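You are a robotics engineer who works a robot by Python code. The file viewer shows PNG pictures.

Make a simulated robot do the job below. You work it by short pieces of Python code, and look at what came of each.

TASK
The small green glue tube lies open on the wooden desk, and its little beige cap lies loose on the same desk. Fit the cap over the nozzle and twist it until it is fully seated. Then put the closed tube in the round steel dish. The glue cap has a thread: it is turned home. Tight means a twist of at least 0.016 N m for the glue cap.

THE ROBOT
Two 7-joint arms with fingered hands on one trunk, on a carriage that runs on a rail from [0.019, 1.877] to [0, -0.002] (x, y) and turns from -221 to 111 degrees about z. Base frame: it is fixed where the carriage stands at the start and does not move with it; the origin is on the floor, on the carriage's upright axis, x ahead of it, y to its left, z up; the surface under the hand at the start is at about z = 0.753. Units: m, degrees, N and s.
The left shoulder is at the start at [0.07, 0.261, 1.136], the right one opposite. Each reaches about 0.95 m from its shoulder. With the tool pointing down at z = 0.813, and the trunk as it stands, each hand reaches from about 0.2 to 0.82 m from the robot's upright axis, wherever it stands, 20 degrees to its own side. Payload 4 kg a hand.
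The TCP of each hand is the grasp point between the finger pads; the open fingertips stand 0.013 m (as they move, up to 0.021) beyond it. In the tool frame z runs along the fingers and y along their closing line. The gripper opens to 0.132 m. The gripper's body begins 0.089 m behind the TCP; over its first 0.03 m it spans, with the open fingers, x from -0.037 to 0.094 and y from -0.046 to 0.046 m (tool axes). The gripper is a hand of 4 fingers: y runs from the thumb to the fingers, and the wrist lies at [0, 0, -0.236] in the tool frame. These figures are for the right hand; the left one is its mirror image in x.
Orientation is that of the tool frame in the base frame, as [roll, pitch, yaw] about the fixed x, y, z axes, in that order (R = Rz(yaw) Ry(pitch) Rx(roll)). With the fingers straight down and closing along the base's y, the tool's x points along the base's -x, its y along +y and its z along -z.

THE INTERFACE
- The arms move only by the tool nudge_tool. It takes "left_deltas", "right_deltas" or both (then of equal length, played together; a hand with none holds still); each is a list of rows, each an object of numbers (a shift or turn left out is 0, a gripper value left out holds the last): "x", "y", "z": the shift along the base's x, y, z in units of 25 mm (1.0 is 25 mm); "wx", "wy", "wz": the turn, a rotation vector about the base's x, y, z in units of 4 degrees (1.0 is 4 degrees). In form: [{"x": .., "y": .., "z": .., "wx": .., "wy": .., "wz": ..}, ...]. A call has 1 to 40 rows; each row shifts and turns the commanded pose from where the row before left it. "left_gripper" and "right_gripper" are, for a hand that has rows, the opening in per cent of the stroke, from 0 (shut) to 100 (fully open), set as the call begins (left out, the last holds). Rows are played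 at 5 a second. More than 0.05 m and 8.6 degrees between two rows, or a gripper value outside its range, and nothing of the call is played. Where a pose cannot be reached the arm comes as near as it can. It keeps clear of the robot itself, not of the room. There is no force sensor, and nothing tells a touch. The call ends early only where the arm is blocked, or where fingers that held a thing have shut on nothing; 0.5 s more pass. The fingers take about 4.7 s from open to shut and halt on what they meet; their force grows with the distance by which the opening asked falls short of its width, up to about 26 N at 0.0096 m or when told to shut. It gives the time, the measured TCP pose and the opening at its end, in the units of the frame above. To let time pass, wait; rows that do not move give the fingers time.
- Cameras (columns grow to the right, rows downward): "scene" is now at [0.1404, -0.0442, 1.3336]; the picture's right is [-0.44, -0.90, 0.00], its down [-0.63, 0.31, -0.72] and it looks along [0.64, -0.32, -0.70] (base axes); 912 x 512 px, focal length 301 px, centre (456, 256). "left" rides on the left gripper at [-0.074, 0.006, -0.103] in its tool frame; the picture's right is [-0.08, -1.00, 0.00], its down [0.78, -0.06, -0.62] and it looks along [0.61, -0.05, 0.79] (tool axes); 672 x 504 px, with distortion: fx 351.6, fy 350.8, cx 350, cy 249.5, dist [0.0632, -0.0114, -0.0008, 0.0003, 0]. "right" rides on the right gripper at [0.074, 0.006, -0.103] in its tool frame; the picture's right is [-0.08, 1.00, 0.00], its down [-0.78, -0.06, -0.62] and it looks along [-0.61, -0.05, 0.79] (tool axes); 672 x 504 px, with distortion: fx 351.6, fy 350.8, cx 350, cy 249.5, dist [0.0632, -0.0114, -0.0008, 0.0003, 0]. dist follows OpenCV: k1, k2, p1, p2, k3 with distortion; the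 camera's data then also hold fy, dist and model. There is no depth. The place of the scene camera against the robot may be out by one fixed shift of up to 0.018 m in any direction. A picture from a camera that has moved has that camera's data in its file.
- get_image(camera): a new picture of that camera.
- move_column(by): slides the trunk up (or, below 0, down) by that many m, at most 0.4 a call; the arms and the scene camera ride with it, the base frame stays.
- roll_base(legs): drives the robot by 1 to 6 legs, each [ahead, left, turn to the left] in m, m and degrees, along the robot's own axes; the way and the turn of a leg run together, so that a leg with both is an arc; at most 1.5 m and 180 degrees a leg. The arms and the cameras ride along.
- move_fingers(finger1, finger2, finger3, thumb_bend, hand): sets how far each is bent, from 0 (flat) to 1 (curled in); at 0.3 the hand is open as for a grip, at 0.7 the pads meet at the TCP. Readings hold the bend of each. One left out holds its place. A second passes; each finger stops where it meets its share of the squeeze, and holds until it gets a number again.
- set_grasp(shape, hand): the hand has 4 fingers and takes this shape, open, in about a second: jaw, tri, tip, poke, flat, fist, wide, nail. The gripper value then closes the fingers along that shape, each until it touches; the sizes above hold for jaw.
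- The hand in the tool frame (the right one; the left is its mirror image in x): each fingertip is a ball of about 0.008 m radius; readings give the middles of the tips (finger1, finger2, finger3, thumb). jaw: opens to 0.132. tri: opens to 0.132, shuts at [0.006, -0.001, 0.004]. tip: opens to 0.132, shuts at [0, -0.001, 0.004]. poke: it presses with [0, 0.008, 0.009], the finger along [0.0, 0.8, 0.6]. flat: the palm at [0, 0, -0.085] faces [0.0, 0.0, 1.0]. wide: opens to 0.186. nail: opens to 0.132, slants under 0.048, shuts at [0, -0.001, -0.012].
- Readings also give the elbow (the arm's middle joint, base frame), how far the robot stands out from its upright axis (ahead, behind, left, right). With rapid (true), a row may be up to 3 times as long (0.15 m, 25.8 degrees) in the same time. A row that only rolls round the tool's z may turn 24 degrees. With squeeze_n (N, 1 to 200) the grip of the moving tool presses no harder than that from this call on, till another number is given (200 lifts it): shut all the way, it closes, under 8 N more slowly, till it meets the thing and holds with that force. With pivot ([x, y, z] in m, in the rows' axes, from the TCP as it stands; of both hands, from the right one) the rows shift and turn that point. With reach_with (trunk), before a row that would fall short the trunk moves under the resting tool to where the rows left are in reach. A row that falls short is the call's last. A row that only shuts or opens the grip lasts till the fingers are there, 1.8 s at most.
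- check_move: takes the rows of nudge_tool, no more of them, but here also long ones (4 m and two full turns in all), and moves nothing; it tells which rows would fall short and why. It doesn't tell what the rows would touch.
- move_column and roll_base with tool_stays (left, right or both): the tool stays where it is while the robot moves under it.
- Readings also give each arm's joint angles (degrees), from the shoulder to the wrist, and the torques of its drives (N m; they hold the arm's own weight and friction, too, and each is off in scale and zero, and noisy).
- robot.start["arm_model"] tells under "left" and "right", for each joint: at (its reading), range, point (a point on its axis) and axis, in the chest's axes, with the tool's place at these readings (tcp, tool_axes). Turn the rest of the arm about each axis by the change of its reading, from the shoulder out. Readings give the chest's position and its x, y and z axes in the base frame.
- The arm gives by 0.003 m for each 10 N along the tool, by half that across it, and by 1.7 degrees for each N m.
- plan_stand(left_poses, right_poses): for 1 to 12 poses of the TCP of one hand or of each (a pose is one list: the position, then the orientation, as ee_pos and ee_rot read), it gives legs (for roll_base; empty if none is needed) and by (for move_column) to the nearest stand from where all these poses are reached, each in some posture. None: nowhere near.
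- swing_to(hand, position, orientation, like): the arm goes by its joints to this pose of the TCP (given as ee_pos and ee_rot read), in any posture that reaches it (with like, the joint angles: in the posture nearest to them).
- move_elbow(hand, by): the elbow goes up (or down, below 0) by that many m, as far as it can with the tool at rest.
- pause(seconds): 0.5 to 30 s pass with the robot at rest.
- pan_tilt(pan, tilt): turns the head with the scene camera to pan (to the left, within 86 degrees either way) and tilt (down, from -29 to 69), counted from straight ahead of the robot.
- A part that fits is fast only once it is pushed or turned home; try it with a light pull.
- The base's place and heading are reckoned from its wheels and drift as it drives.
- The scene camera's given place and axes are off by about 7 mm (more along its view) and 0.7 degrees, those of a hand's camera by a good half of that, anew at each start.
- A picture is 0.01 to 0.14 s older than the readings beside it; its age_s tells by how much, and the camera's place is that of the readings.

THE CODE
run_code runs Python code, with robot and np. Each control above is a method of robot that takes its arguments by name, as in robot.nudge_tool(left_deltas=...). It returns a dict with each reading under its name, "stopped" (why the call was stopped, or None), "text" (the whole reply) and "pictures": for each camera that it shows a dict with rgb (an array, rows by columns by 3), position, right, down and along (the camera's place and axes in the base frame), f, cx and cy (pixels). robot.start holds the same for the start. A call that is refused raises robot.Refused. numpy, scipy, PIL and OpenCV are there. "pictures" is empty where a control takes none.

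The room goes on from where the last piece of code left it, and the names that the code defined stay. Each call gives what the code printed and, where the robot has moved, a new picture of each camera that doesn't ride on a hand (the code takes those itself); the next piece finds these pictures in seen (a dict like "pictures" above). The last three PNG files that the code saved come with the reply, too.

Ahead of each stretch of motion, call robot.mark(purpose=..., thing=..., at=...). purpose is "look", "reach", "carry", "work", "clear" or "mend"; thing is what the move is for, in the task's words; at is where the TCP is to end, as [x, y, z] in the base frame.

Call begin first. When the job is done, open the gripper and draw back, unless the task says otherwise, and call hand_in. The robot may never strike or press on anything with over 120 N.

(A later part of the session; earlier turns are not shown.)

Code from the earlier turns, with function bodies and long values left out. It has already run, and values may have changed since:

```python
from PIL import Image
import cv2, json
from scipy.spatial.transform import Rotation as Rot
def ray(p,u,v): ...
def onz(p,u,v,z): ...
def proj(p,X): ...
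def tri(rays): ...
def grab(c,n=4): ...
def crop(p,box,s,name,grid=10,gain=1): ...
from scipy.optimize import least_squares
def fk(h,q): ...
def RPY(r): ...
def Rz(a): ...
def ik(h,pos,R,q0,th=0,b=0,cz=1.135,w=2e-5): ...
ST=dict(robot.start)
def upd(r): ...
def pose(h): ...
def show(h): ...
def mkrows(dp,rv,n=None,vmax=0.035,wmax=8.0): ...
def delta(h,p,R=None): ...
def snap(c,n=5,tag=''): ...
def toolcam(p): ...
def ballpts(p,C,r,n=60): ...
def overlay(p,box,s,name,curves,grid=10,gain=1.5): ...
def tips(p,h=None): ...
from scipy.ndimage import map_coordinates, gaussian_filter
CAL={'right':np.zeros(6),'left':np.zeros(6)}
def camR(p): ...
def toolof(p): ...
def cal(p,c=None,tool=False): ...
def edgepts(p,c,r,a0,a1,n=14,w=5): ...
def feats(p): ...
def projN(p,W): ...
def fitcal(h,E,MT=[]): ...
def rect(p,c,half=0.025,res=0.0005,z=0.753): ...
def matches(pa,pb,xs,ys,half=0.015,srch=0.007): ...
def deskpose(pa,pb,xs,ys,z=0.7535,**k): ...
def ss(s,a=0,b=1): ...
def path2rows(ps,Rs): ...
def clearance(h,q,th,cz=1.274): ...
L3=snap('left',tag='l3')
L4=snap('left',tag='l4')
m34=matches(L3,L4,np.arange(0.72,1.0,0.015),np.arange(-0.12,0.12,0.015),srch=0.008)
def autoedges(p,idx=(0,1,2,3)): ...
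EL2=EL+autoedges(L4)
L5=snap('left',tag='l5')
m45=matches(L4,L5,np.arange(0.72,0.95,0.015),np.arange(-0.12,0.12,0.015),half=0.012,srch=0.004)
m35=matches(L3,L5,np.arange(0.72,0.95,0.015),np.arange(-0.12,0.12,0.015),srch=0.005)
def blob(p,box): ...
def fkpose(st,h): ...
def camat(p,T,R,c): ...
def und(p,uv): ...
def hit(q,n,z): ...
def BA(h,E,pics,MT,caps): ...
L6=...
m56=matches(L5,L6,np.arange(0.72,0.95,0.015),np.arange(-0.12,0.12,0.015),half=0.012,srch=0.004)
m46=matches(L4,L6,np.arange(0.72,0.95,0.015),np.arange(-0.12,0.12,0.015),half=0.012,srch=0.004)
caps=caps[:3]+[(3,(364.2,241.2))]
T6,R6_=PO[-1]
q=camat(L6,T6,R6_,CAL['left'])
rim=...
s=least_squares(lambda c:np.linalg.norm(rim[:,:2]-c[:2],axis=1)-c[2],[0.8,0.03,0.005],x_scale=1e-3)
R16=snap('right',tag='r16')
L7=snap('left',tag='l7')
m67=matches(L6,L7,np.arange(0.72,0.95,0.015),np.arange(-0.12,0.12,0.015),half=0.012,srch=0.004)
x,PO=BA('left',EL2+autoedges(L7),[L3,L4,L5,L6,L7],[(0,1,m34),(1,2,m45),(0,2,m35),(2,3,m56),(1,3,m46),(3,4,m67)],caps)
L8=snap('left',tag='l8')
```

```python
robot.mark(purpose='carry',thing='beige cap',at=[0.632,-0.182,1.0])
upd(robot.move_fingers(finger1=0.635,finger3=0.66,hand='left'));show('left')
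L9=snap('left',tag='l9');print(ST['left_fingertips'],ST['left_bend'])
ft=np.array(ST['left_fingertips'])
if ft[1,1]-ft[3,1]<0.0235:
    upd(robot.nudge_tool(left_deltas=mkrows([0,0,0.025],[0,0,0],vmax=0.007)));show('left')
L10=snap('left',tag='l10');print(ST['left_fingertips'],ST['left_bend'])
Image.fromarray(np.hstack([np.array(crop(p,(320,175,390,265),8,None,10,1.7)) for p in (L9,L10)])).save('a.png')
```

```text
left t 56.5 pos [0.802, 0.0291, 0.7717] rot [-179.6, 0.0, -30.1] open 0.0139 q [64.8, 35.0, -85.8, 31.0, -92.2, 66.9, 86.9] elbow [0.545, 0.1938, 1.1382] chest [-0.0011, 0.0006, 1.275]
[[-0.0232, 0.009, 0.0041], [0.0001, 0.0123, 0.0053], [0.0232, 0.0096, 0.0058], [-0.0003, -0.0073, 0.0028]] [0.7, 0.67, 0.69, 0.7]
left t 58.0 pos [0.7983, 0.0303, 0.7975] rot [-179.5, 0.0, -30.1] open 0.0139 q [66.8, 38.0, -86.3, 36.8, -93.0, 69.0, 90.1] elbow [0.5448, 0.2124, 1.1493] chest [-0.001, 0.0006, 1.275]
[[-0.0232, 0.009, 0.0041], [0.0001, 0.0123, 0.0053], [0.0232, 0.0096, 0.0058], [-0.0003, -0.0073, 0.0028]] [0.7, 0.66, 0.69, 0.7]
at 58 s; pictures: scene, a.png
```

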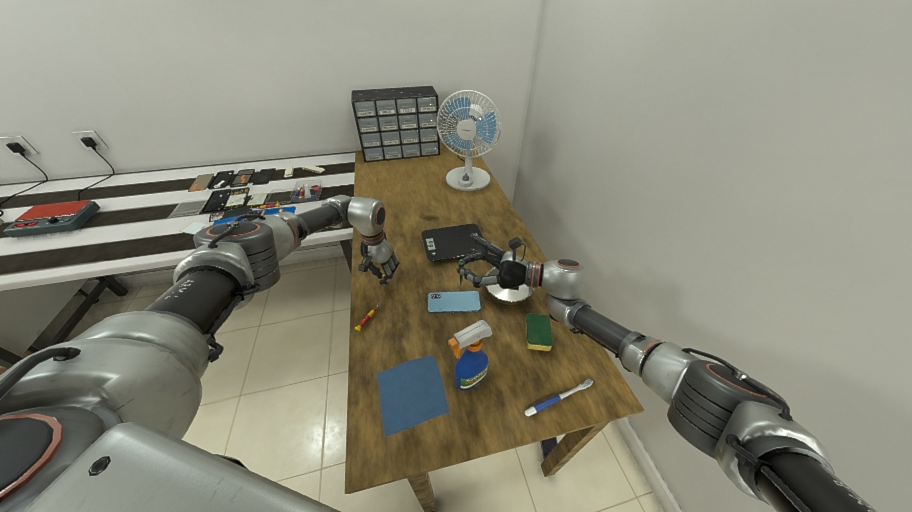

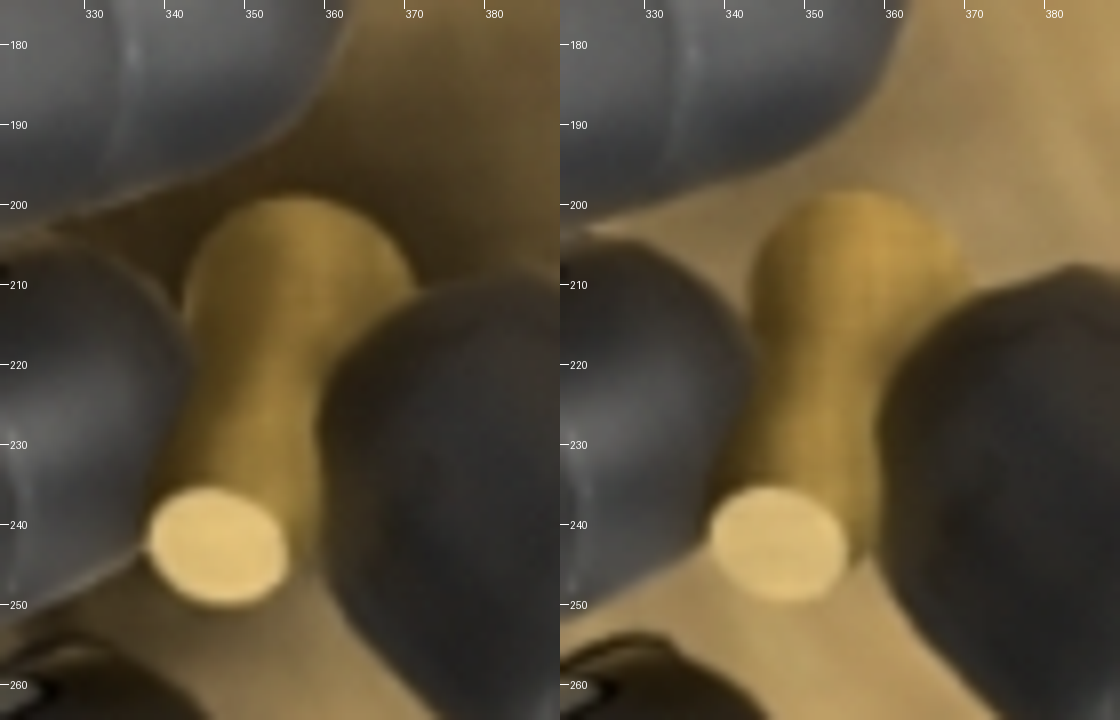

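```python
def basis(a):
    a=a/np.linalg.norm(a);u=np.cross([0,1,0.],a);u/=np.linalg.norm(u);return a,u,np.cross(a,u)
def circ(c,a,r,n=72):
    a,u,v=basis(a);t=np.linspace(0,2*np.pi,n,endpoint=False)[:,None];return c+r*(np.cos(t)*u+np.sin(t)*v)
def onx(q,u,v,x0):
    o,d=ray(q,u,v);return o+d*(x0-o[0])/d[0]
qt=cal(L10,tool=True)
top=onx(qt,346.8,242.4,-0.0003);mo=onx(qt,357.4,210.4,-0.0004);print(top,mo,np.linalg.norm(top-mo))
ca=(top-mo)/np.linalg.norm(top-mo);print(ca,np.degrees(np.arccos(-ca[2])))
overlay(L10,(320,175,390,265),10,'a.png',[(projN(qt,circ(mo,ca,0.0056)),'red'),(projN(qt,circ(top,ca,0.0031)),'blue')],10,1.7)
R17=snap('right',tag='r17');crop(R17,(300,130,410,340),5,'b.png',10,1.6)
qr=cal(R17,tool=True)
TM=np.array([[0,0,0],[-0.0102,0,0],[-0.0986,0.0143,0],[-0.0986,-0.0143,0]])
def tubefit(uv,qr):
    def f(x):
        W=Rot.from_rotvec(x[3:]).apply(TM)+x[:3];g=Rot.from_rotvec(x[3:]).apply([-0.0285,0,0])+x[:3]
        return np.r_[(projN(qr,W)-uv).ravel()/0.5,(g[2]-0.006)/0.001]
    s=least_squares(f,[0.0285,-0.002,0.0037,0,0.09,0],x_scale=[1e-3]*3+[1e-2]*3);return s.x[:3],Rot.from_rotvec(s.x[3:]).apply([1,0,0]),np.degrees(s.x[3:]),s.cost
tip_r,ta_r,*o=tubefit(np.array([(348.6,148.3),(350.6,175.8),(391.5,324.3),(337,325.7)]),qr);print(tip_r,ta_r,o)
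TR,RRn=toolof(R17);print('tip',TR+RRn@tip_r,'axis',RRn@ta_r)
```

```text
[-0.0003  0.005  -0.0032] [-0.0004  0.0011  0.0182] 0.02178908032322505
[ 0.0046  0.1799 -0.9837] 10.367043857422322
[ 0.0295 -0.0011  0.004 ] [ 0.9958 -0.0003 -0.0911] [array([-1.9512,  5.2283,  0.0723]), np.float64(1.9205123262847077)]
tip [ 0.6323 -0.1788  0.9874] axis [0.0036 0.0114 0.9999]
at 58 s; pictures: a.png, b.png
```

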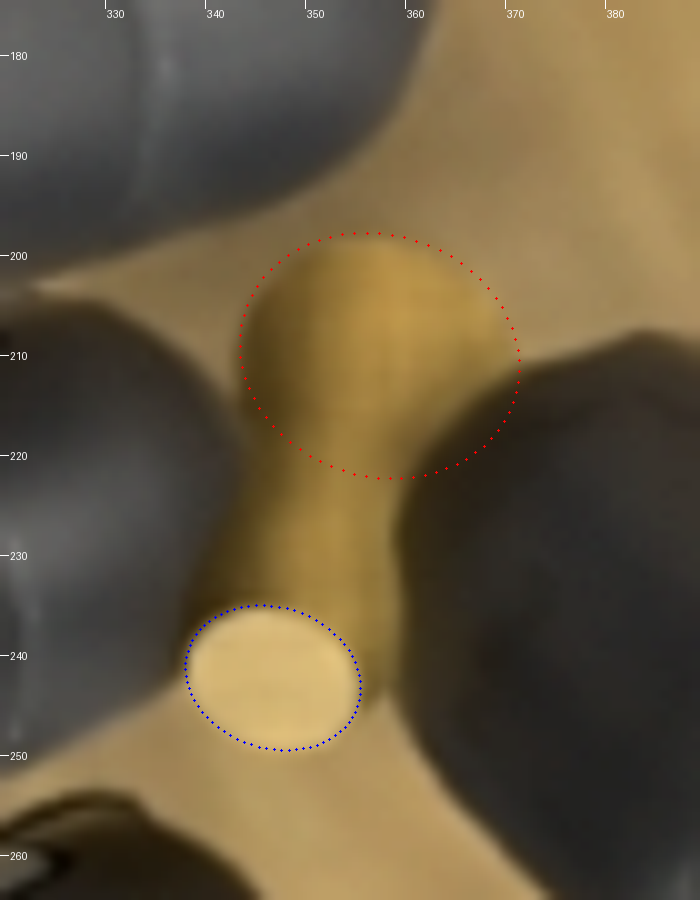

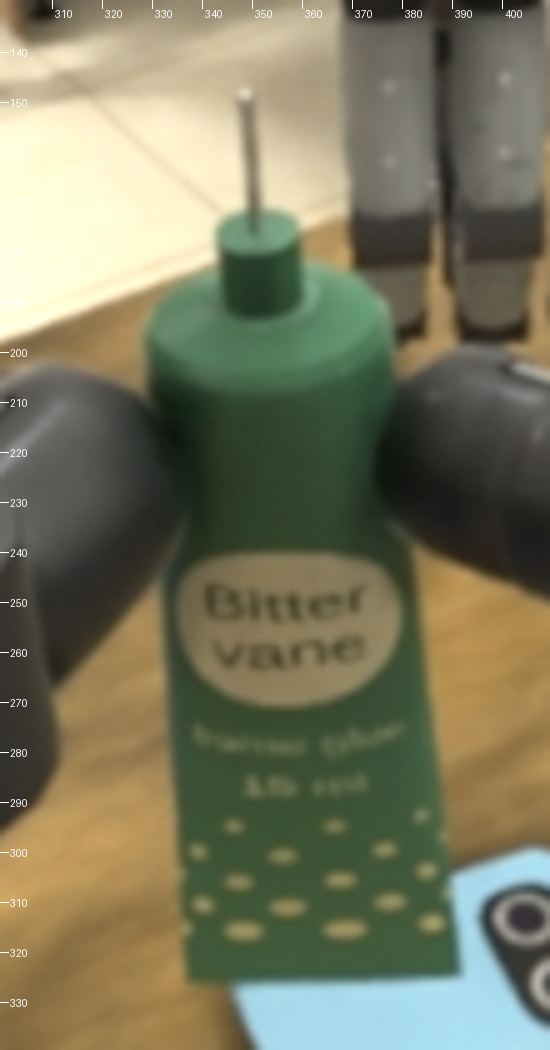

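```python
def align(a,b):
    c=np.cross(a,b);s=np.linalg.norm(c);return Rot.from_rotvec(c/s*np.arctan2(s,a@b)).as_matrix()
tipW=TR+RRn@tip_r;axW=RRn@ta_r
T,R=toolof(L10);T=(T+np.array(L10['st']['left_ee_pos'])+[0.8009,0.0296,0.7961])/3
Rt=Rz(1.5)@R;Rt=align(Rt@ca,axW)@Rt;Pt=tipW+0.013*axW-Rt@mo
rv=Rot.from_matrix(Rt@R.T).as_rotvec();S=np.linspace(0,1,23)
ps=[T+(Pt-T)*np.array([ss(s,0.05,0.92),ss(s,0.2,0.92),ss(s,0,0.7)])+[0,0,0.025*ss(s,0.3,0.65)*(1-ss(s,0.7,1))] for s in S]
rows=path2rows(ps,[Rot.from_rotvec(rv*ss(s,0.2,0.9)).as_matrix()@R for s in S])
print(Pt,robot.check_move(left_deltas=rows+[dict(z=-0.029/0.025)])['text'])
robot.mark(purpose='carry',thing='beige cap',at=Pt.tolist())
upd(robot.nudge_tool(left_deltas=rows));show('left');show('right')
L11=snap('left',tag='l11');R18=snap('right',tag='r18');print(ST['left_fingertips'],ST['left_bend'])
crop(L11,(290,130,430,270),7,'a.png',10,1.7);crop(R18,(280,60,420,220),6,'b.png',10,1.6);Image.fromarray(np.hstack([L11['rgb'],R18['rgb']])).save('c.png')
```

```text
[ 0.6348 -0.1748  1.0181] every row is in reach
left fingertips at the last pose, as now bent (base frame): [[0.61, -0.173, 0.987], [0.628, -0.188, 0.986], [0.65, -0.196, 0.986], [0.638, -0.169, 0.984]]
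left t 62.7 pos [0.6361, -0.1752, 1.0187] rot [169.0, -0.1, -28.3] open 0.0139 q [83.1, 35.5, -83.3, 73.4, -87.8, 83.7, 130.1] elbow [0.568, 0.1859, 1.238] chest [-0.001, 0.0005, 1.2745]
right t 62.7 pos [0.6299, -0.186, 0.9591] rot [179.3, -84.2, 61.6] open 0.015 q [55.7, 4.7, -85.4, 44.6, -14.0, 49.5, 154.8] elbow [0.1892, -0.4219, 1.0635] chest [-0.001, 0.0005, 1.2745]
[[-0.0232, 0.009, 0.0041], [0.0001, 0.0123, 0.0053], [0.0232, 0.0096, 0.0058], [-0.0003, -0.0073, 0.0028]] [0.7, 0.66, 0.69, 0.7]
at 63 s; pictures: scene, a.png, b.png, c.png
```

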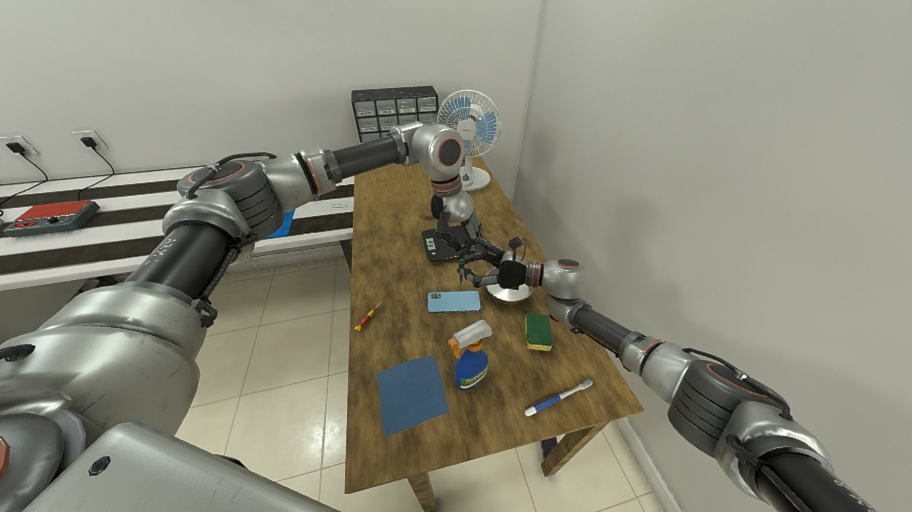

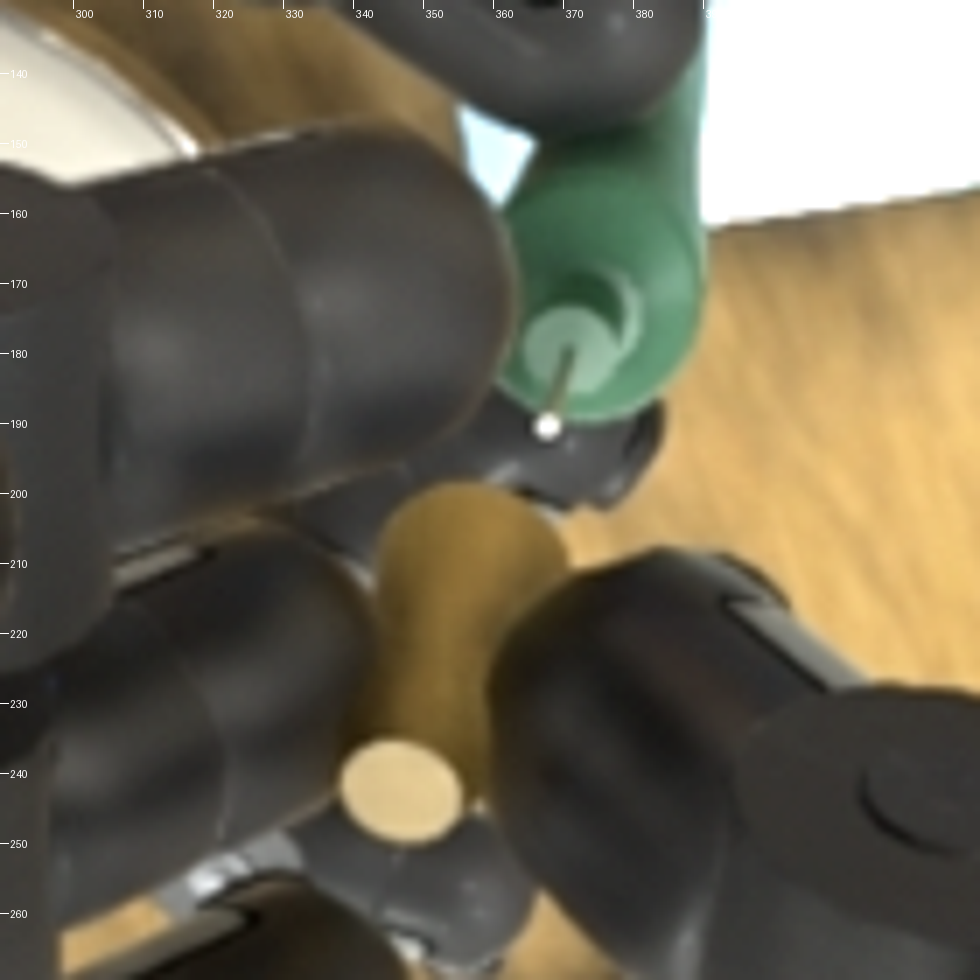

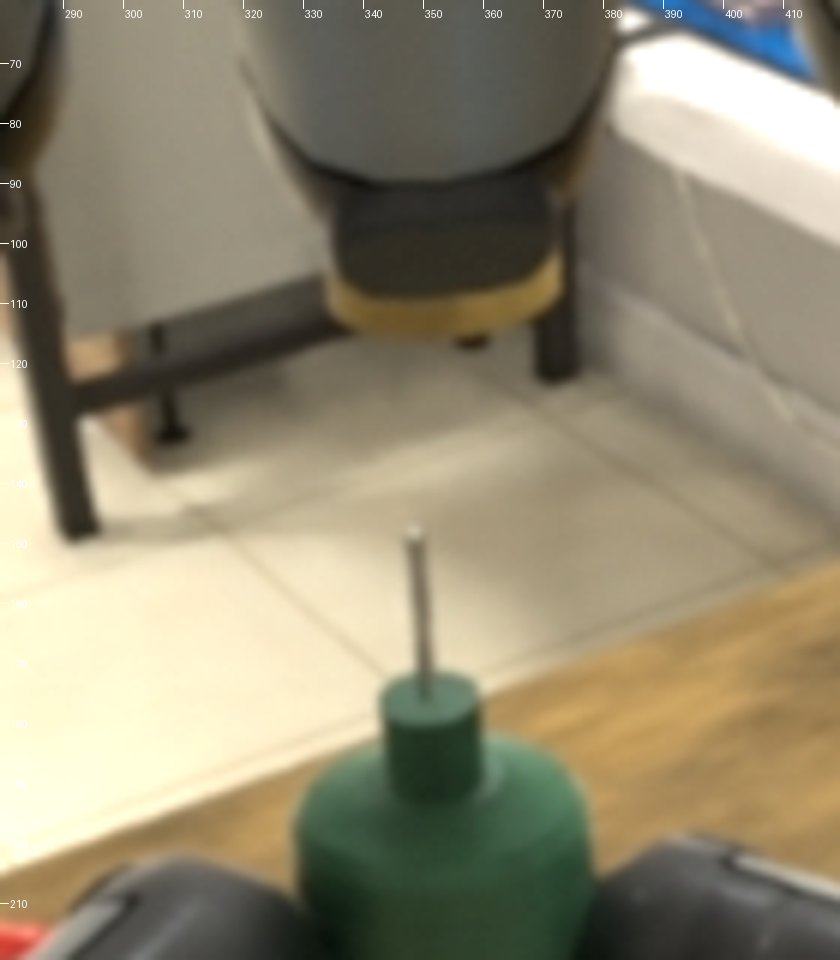

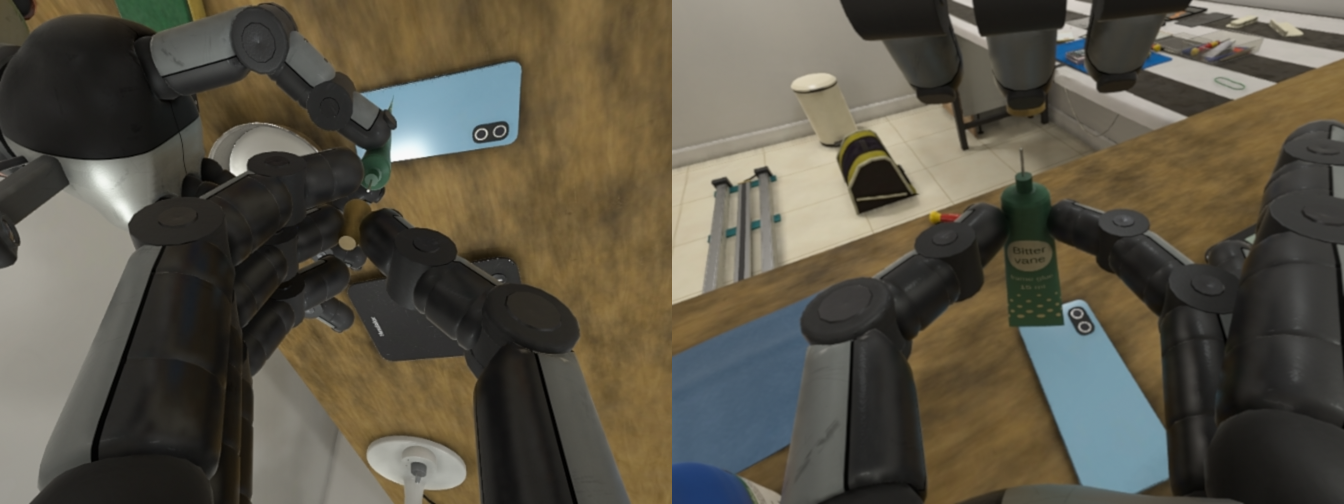

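```python
def sil(q,c,a,r,uv):
    a,_,_=basis(a);out=[]
    P_=projN(q,circ(c,a,r,240));cen=P_.mean(0)
    for w in uv:
        k=np.argmin(np.linalg.norm(P_-w,axis=1));t=P_[(k+1)%240]-P_[k-1];n=np.array([t[1],-t[0]])/np.linalg.norm(t);n*=np.sign(n@(P_[k]-cen));out.append(n@(w-P_[k]))
    return np.array(out)
def relfit(Lp,Rp,Lobs,Lrim,Robs,Rrim):
    ql,qr=cal(Lp),cal(Rp);TL_,RL_=toolof(Lp);TR_,RR_=toolof(Rp);a=RR_@ta_r;c=RL_@ca
    def parts(x):
        q=dict(ql);q['position']=ql['position']+x[:3]
        return q,TL_+RL_@mo+x[:3]+x[3:6],TR_+RR_@tip_r+x[6:9]
    def f(x):
        q,m,t=parts(x);r=[]
        for d,uv in Lobs:r+=list((projN(q,[t-d*a])[0]-uv)/0.5)
        for d,uv in Robs:r+=list((projN(qr,[t-d*a])[0]-uv)/0.5)
        return np.r_[r,sil(q,m,c,0.0056,np.array(Lrim))/0.6,sil(qr,m,c,0.0056,np.array(Rrim))/0.6,x[:3]/0.005,x[3:]/0.001]
    s=least_squares(f,np.zeros(9),x_scale=1e-3,diff_step=None);q,m,t=parts(s.x);d=m-t
    print('shift',s.x*1e3,'cost',round(s.cost,1),'\ngap along axis mm',round(d@a*1e3,2),'lateral mm',(d-(d@a)*a)*1e3,'angle',np.degrees(np.arccos(a@c)))
    return q,qr,m,t,a,c
Lrim=[(343.3,210),(345.5,203.7),(350,199.8),(356,198.2),(362,199.7),(367,203),(370.7,209)]
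ql,qr_,m,t,a,c=relfit(L11,R18,[(0,(367.7,190.4)),(0.0102,(371.1,179.5))],Lrim,[(0,(348.6,148.3)),(0.0102,(350.8,175.8))],[(334.3,111),(338,114.3),(345,116),(352,116.2),(360,115),(368,112.3),(373,108)])
def capcurves(q,m,t,a,c): return [(projN(q,circ(m,c,0.0056)),'red'),(projN(q,circ(m+0.0215*c,c,0.0031,30)),'blue'),(projN(q,circ(t-0.0102*a,a,0.0031,30)),'red'),(projN(q,circ(t-0.0156*a,a,0.0031,30)),'magenta'),(projN(q,circ(t-0.0185*a,a,0.009)),'yellow'),(projN(q,[t+s*a for s in np.arange(-0.098,0.02,0.002)]),'cyan')]
tail=[t-0.0986*a+s*RRn[:,1] for s in np.linspace(-0.0143,0.0143,12)]
overlay(L11,(320,85,430,260),6,'a.png',capcurves(ql,m,t,a,c)+[(projN(ql,tail),'red')],10,1.3);overlay(R18,(300,80,400,220),7,'b.png',capcurves(qr_,m,t,a,c),10,1.6)
```

```text
shift [ 0.0737 -2.8166 -0.1571  0.1735 -0.1469  0.0988  0.0473  0.0894 -0.0638] cost 1.1 
gap along axis mm 13.33 lateral mm [ 1.3006 -2.9428  0.0291] angle 0.21748084960615482
at 63 s; pictures: a.png, b.png
```

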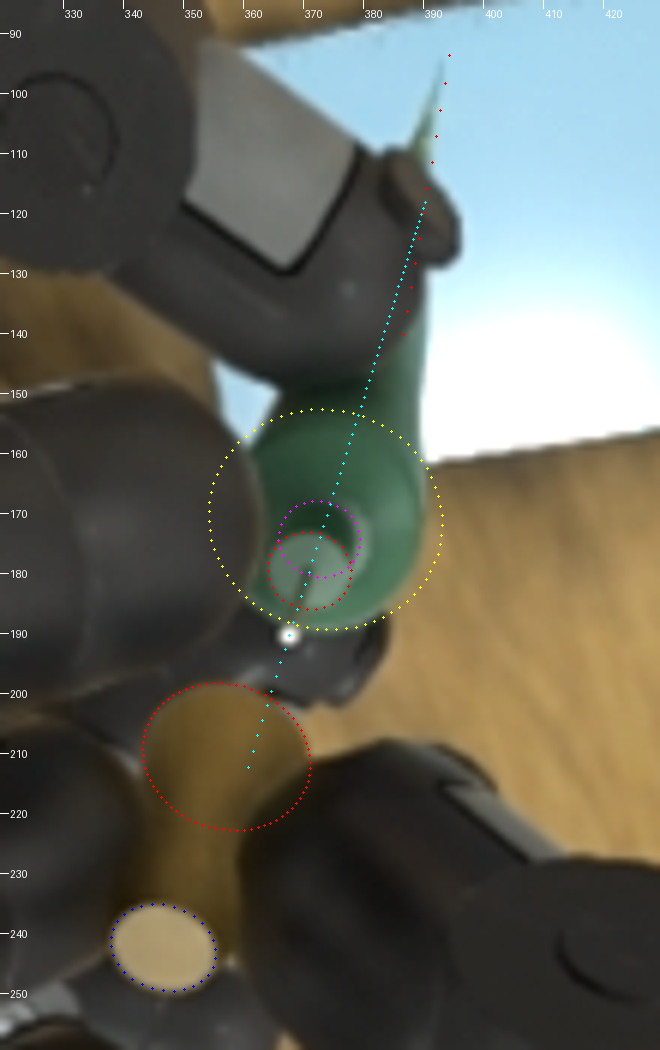

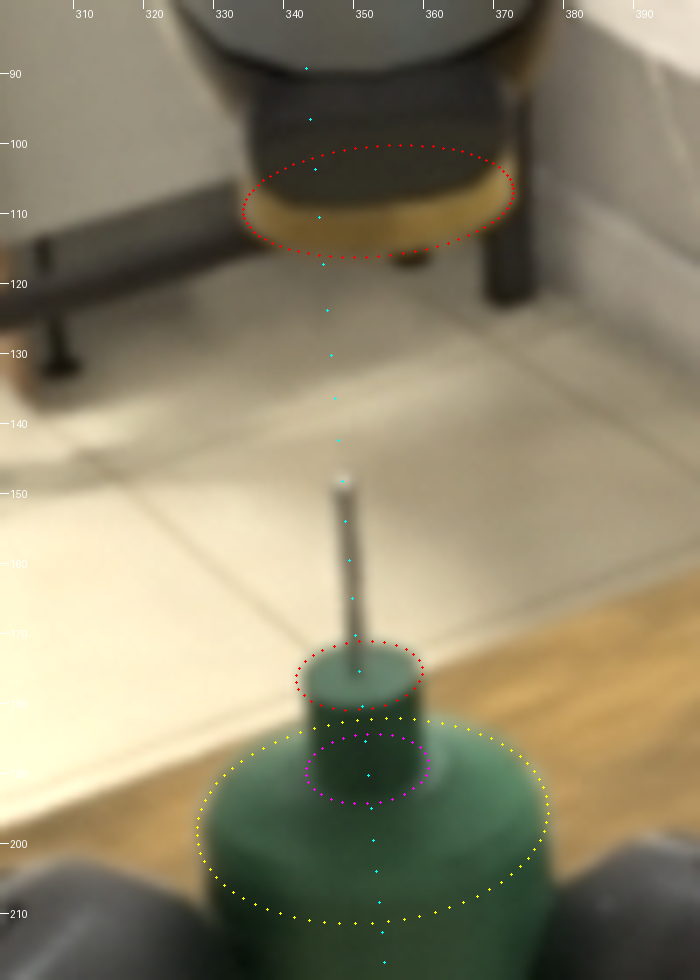

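```python
d=m-t;lat=d-(d@a)*a;S=np.linspace(0,1,8)
ps=[-lat*ss(s,0,0.6)-a*0.015*ss(s) for s in S]
robot.mark(purpose='carry',thing='beige cap',at=(Pt-lat-a*0.028).tolist())
upd(robot.nudge_tool(left_deltas=path2rows(ps,[np.eye(3)]*len(S))));show('left')
L12=snap('left',tag='l12');R19=snap('right',tag='r19');print(ST['left_fingertips'],ST['left_bend'])
crop(L12,(325,160,405,260),10,'a.png',5,1.7);crop(R19,(315,125,390,220),10,'b.png',5,1.6);
```

```text
left t 64.4 pos [0.6339, -0.1725, 1.0032] rot [169.0, -0.1, -28.3] open 0.0139 q [81.8, 35.9, -83.6, 74.0, -88.5, 82.4, 130.2] elbow [0.5645, 0.1875, 1.2314] chest [-0.001, 0.0005, 1.2745]
[[-0.0232, 0.009, 0.0041], [0.0001, 0.0123, 0.0053], [0.0232, 0.0096, 0.0058], [-0.0003, -0.0073, 0.0028]] [0.7, 0.66, 0.69, 0.7]
at 64 s; pictures: scene, a.png, b.png
```

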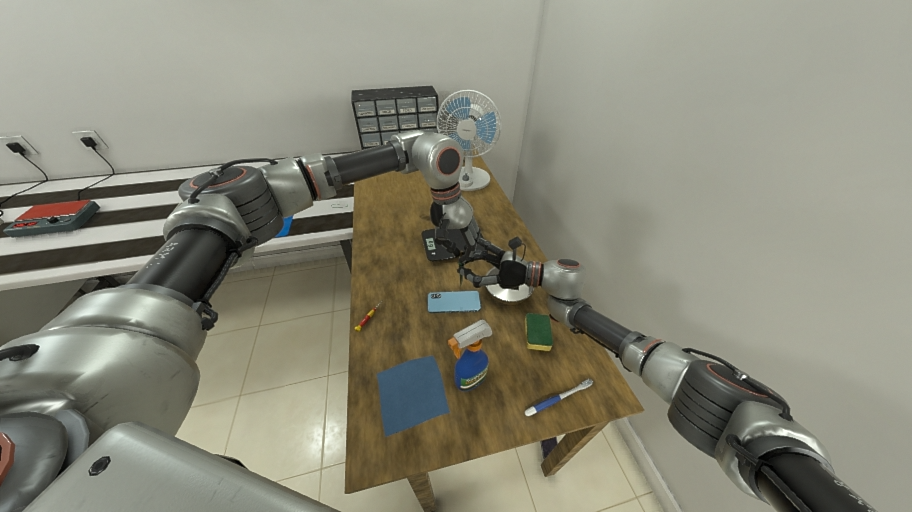

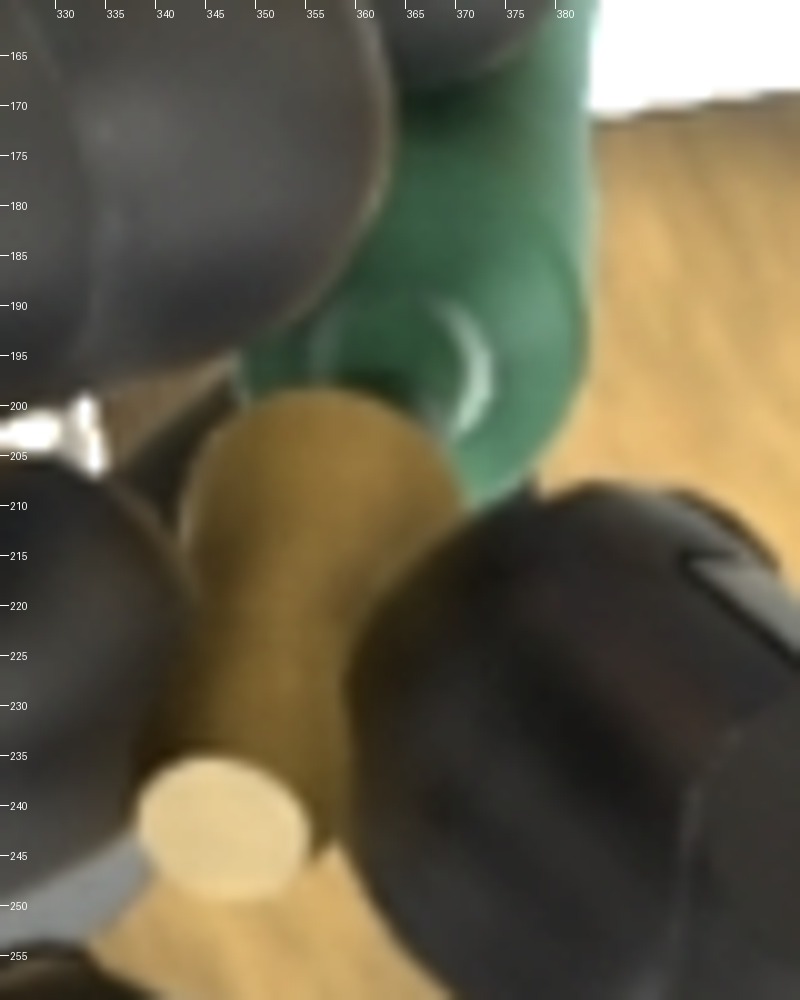

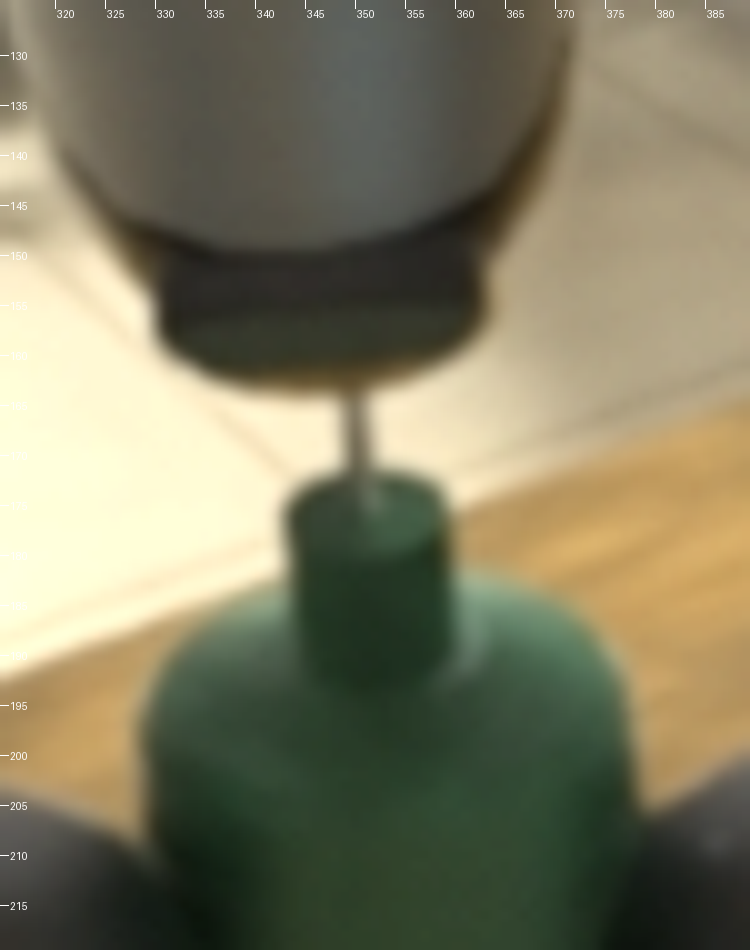

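```python
ql,qr_,m,t,a,c=relfit(L12,R19,[(0.0156,(364.7,196.2))],Lrim,[(0,(348.6,148.3)),(0.0102,(351.0,175.8))],[(329.8,157.5),(333,161.3),(338,163.4),(345,164.1),(352,163.3),(359,160.8),(364,155.5)])
overlay(L12,(325,160,405,260),9,'a.png',capcurves(ql,m,t,a,c),10,1.7);overlay(R19,(315,125,390,220),9,'b.png',capcurves(qr_,m,t,a,c),10,1.6)
```

```text
shift [-0.785  -1.7387  1.2338  0.1941 -0.1504  0.1003  0.1133  0.1157 -0.0893] cost 0.6 
gap along axis mm -1.84 lateral mm [-1.0308 -0.5024  0.0095] angle 0.20080488828346338
at 64 s; pictures: a.png, b.png
```

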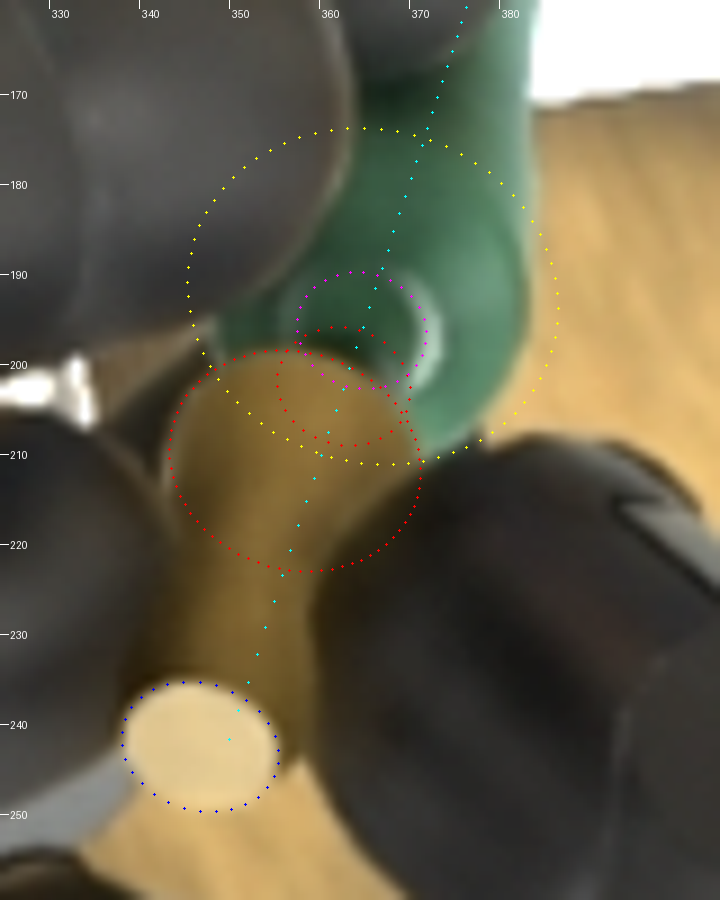

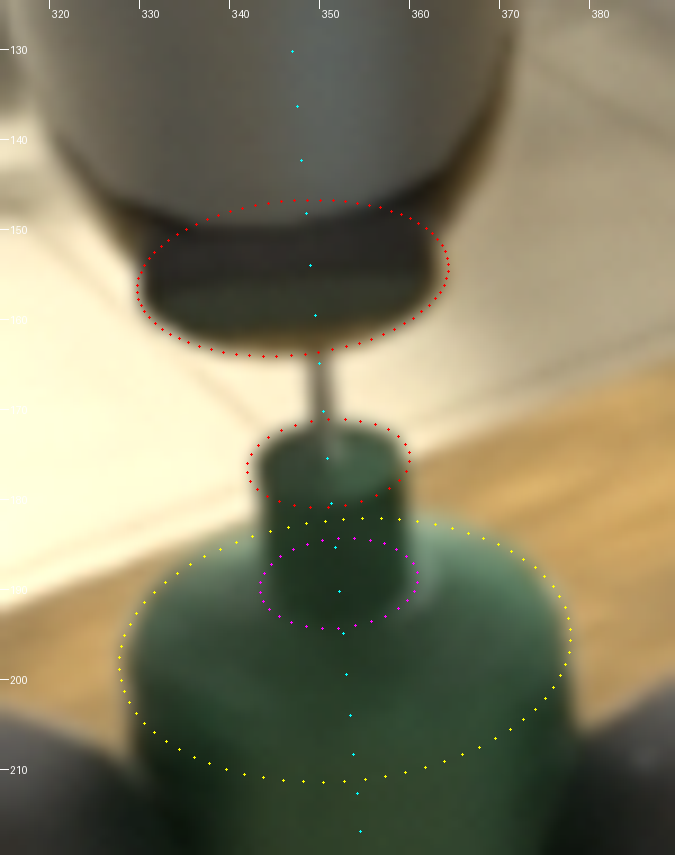

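```python
d=m-t;lat=d-(d@a)*a;S=np.linspace(0,1,8)
ps=[-0.9*lat*ss(s,0,0.5)-a*0.0112*ss(s) for s in S]
upd(robot.nudge_tool(left_deltas=path2rows(ps,[np.eye(3)]*len(S))));show('left')
L13=snap('left',tag='l13');R20=snap('right',tag='r20');print(ST['left_fingertips'],ST['right_fingertips'])
for p in (L11,L12,L13): print(p['st']['left_joint torques'],p['st']['right_joint torques'])
def shift(pa,pb,box,sr=12):
    g=lambda p:(lambda x:cv2.resize(gaussian_filter(x,0.7)-gaussian_filter(x,4),None,fx=5,fy=5,interpolation=cv2.INTER_CUBIC))(np.log(p['rgb'].astype(np.float32).mean(2)+5))
    A=g(pa)[box[1]*5:box[3]*5,box[0]*5:box[2]*5];B=g(pb)[(box[1]-sr)*5:(box[3]+sr)*5,(box[0]-sr)*5:(box[2]+sr)*5]
    r=cv2.matchTemplate(B,A,cv2.TM_CCOEFF_NORMED);j,i=np.unravel_index(r.argmax(),r.shape);return round(i/5-sr,1),round(j/5-sr,1),round(float(r.max()),2)
def mon(Lp,Rp): print('label',*shift(R19,Rp,(338,243,376,268)),'dots',*shift(R19,Rp,(340,295,382,320)),'captop',*shift(L12,Lp,(336,232,357,251)))
mon(L13,R20)
crop(L13,(325,160,405,260),10,'a.png',5,1.7);crop(R20,(315,125,390,220),10,'b.png',5,1.8);
```

```text
left t 66.1 pos [0.6349, -0.1735, 0.993] rot [168.9, -0.2, -28.3] open 0.0138 q [81.9, 36.0, -85.5, 73.5, -87.8, 80.6, 129.6] elbow [0.5645, 0.1875, 1.2314] chest [-0.001, 0.0005, 1.2745]
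[[-0.0232, 0.009, 0.0041], [0.0001, 0.0123, 0.0053], [0.0232, 0.0096, 0.0058], [-0.0003, -0.0073, 0.0028]] [[0.0227, 0.0866, 0.0001], [0.0, 0.0131, 0.0047], [-0.0222, 0.0771, 0.004], [0.0004, -0.0169, 0.0029]]
[23.89, 0.69, 8.85, -2.02, 1.0, -0.23, 0.29] [21.93, -2.47, 6.98, 2.09, 0.97, 0.38, -0.1]
[23.69, 1.36, 9.11, -0.89, 1.0, -0.21, 0.17] [22.43, -2.24, 6.26, 2.93, 0.89, 0.24, -0.12]
[22.5, 0.81, 6.71, -1.34, 0.81, -0.19, 0.23] [23.37, -2.82, 9.01, 3.16, 1.67, 0.59, -0.15]
label 0.0 0.6 0.99 dots -0.2 0.0 1.0 captop 0.4 1.6 0.95
at 66 s; pictures: scene, a.png, b.png
```

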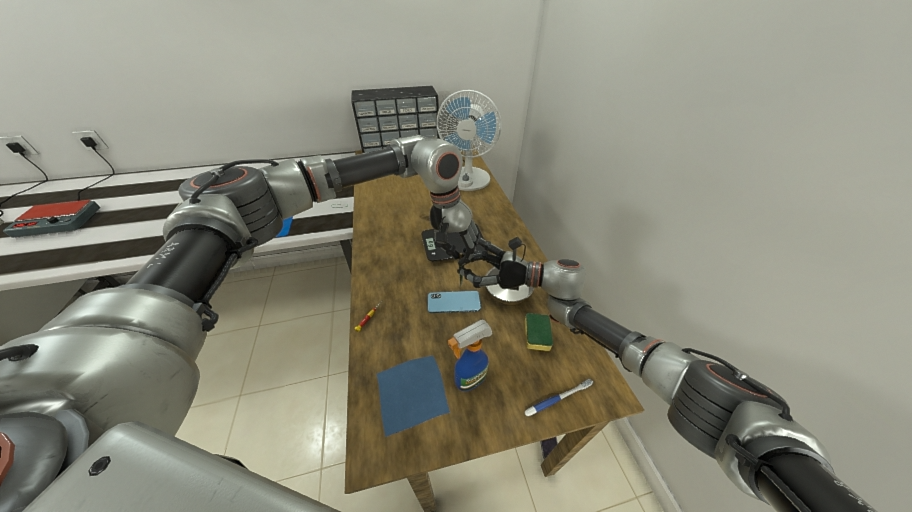

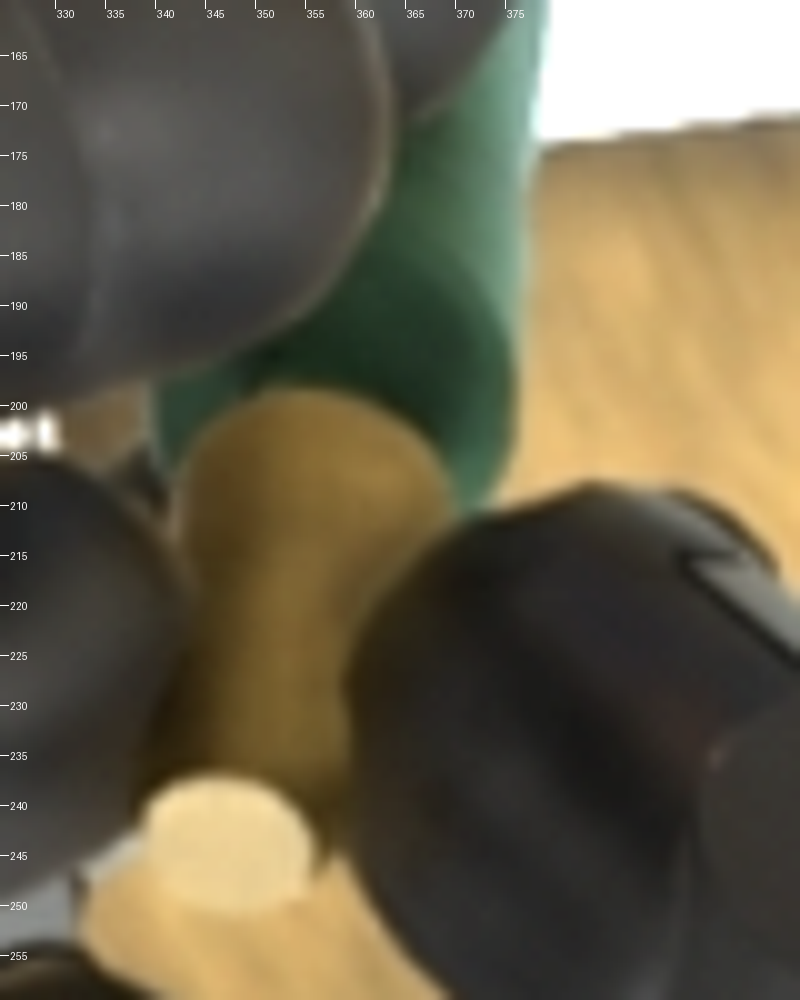

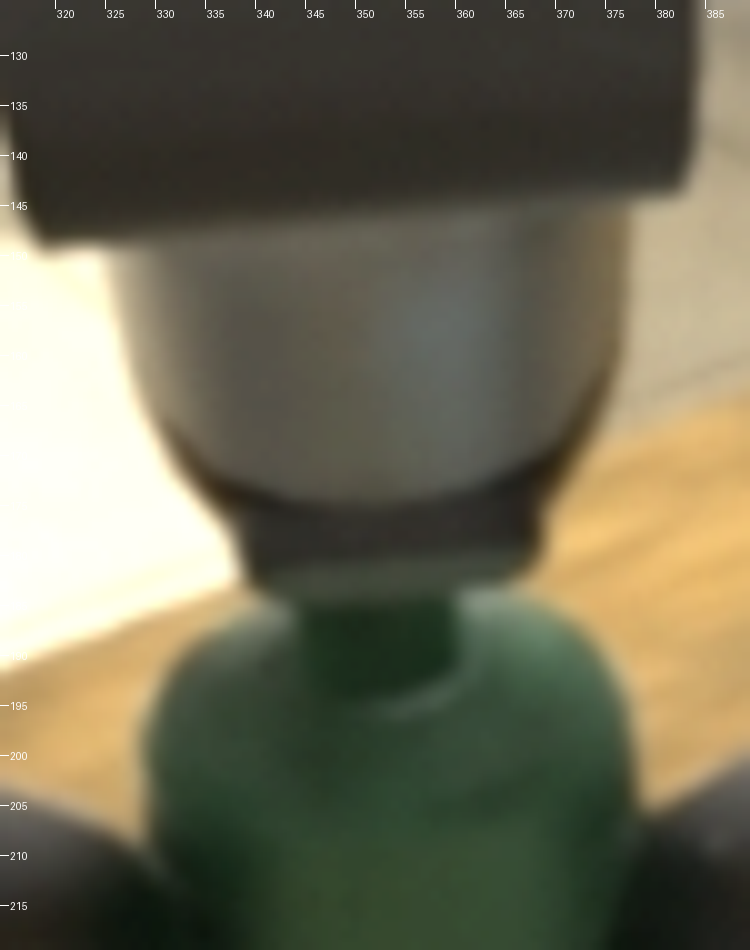

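```python
print('bg right',shift(R19,R20,(130,80,240,200)),'bg left',shift(L12,L13,(440,70,530,150),25))
print('neck',shift(R19,R20,(326,186,380,212)),'mouth',shift(L12,L13,(340,196,372,210)))
Image.fromarray(np.hstack([np.array(crop(p,(240,40,460,240),3,None,10,1.8)) for p in (R19,R20)])).save('a.png')
Image.fromarray(np.hstack([np.array(crop(p,(310,90,420,260),6,None,10,1.8)) for p in (L12,L13)])).save('b.png')
```

```text
bg right (np.float64(-0.2), np.float64(-0.6), 0.82) bg left (np.float64(0.4), np.float64(1.6), 0.88)
neck (np.float64(0.2), np.float64(0.6), 0.88) mouth (np.float64(-1.6), np.float64(-0.2), 0.55)
at 66 s; pictures: a.png, b.png
```

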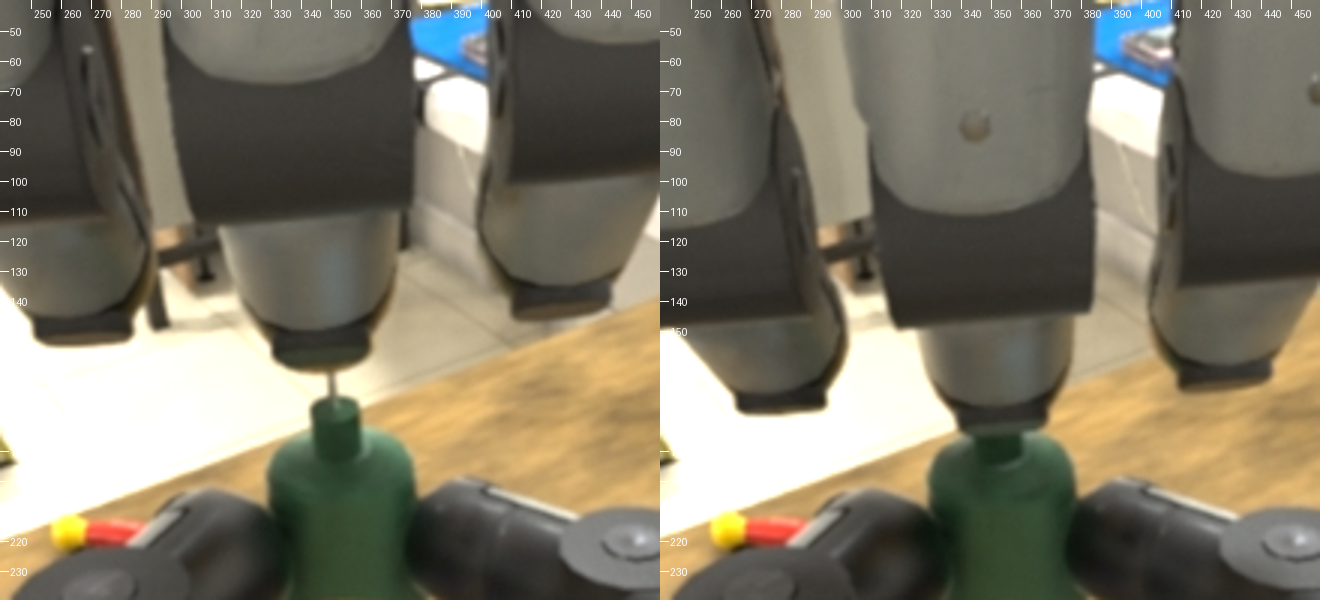

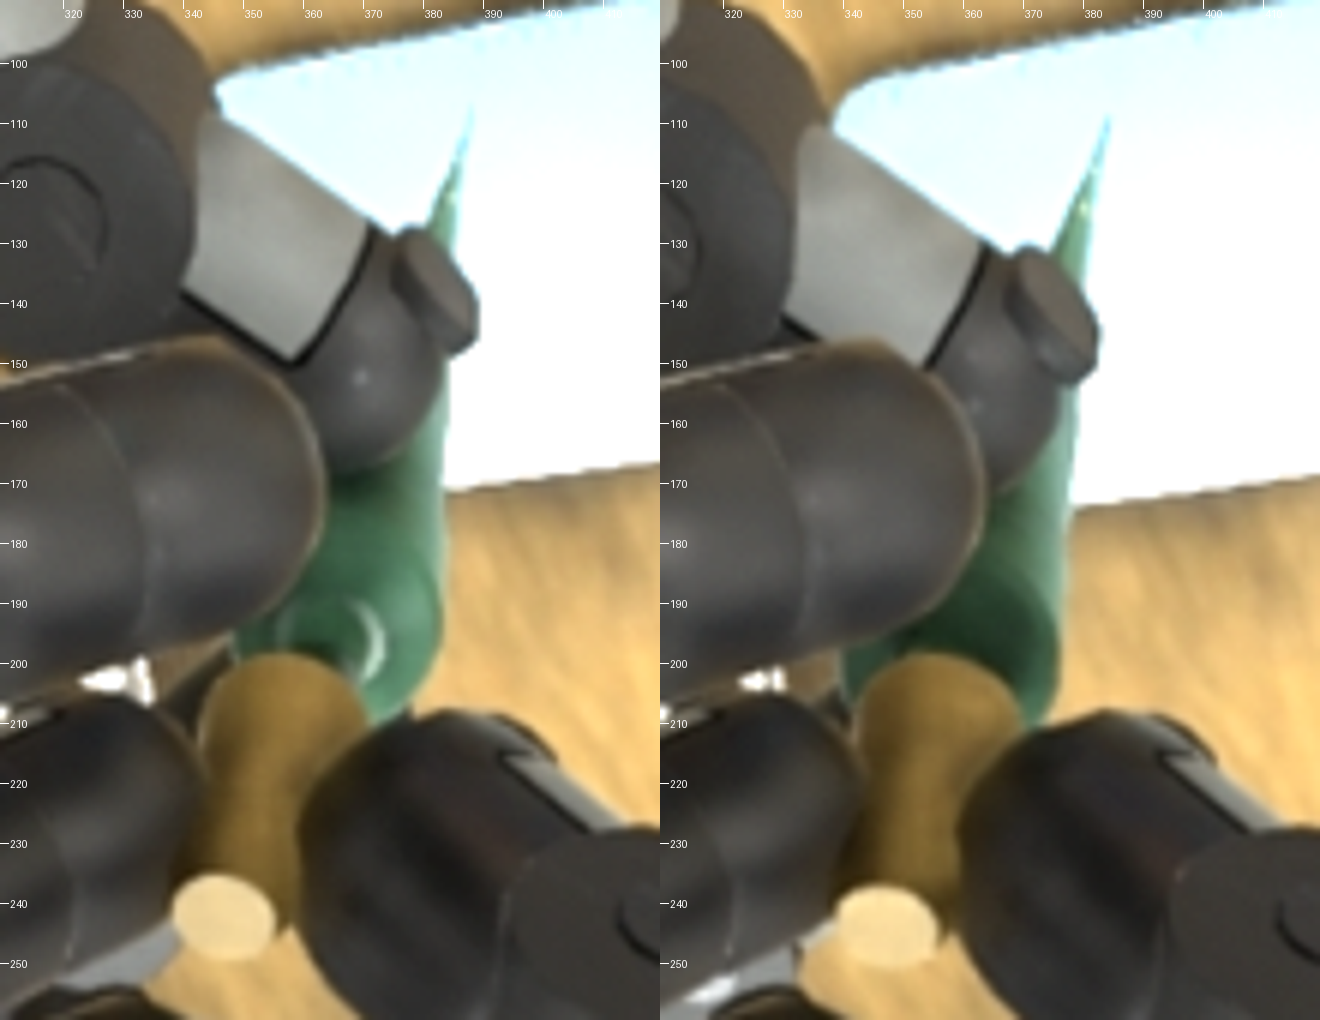

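```python
TL12,RL12=toolof(L12);TR19,RR19=toolof(R19);ql12,qr19,m12_,t12=ql,qr_,m.copy(),t.copy()
sh12=ql12['position']-cal(L12)['position']
def onplane(q,uv,p0,n):
    o,d=ray(q,*uv);return o+d*((p0-o)@n)/(d@n)
yL=RL12[:,1];O=TL12+sh12
FR=[(onplane(qr19,(302,114),O+0.034*yL,yL),(318,149.5)),(onplane(qr19,(374,108),O+0.034*yL,yL),(383,143.5)),(onplane(qr19,(266,150),O+0.009*yL,yL),(280,173)),(onplane(qr19,(425,140),O+0.009*yL,yL),(428,165)),(onplane(qr19,(346.3,155.3),O+0.014*yL,yL),(353.7,180.5))]
yR=RR19[:,1]
FL=[(onplane(ql12,(382,138.3),TR19-0.018*yR,yR),(374.5,141.8))]
def f(d): return np.r_[np.concatenate([projN(qr19,[X+d])[0]-uv for X,uv in FR]),np.concatenate([2*(projN(ql12,[X-d])[0]-uv) for X,uv in FL])]
s=least_squares(f,[0,0,-0.009],x_scale=1e-3);print(s.x*1e3,s.fun)
d=m12_+s.x-t12;lat=d-(d@a)*a;print('depth',d@a*1e3,'lat',lat*1e3,'in left tool',RL12.T@lat*1e3)
```

```text
[ 2.6582  1.0568 -9.6026] [-0.6073  0.1595 -0.8455  0.9158  0.1124  0.7262 -0.7222 -0.3786  0.9556 -1.1774  0.1347 -1.0948]
depth -11.424766988498178 lat [ 1.6625  0.6644 -0.0137] in left tool [ 1.1516 -1.3485 -0.2471]
at 66 s; pictures: none, as the robot has not moved
```

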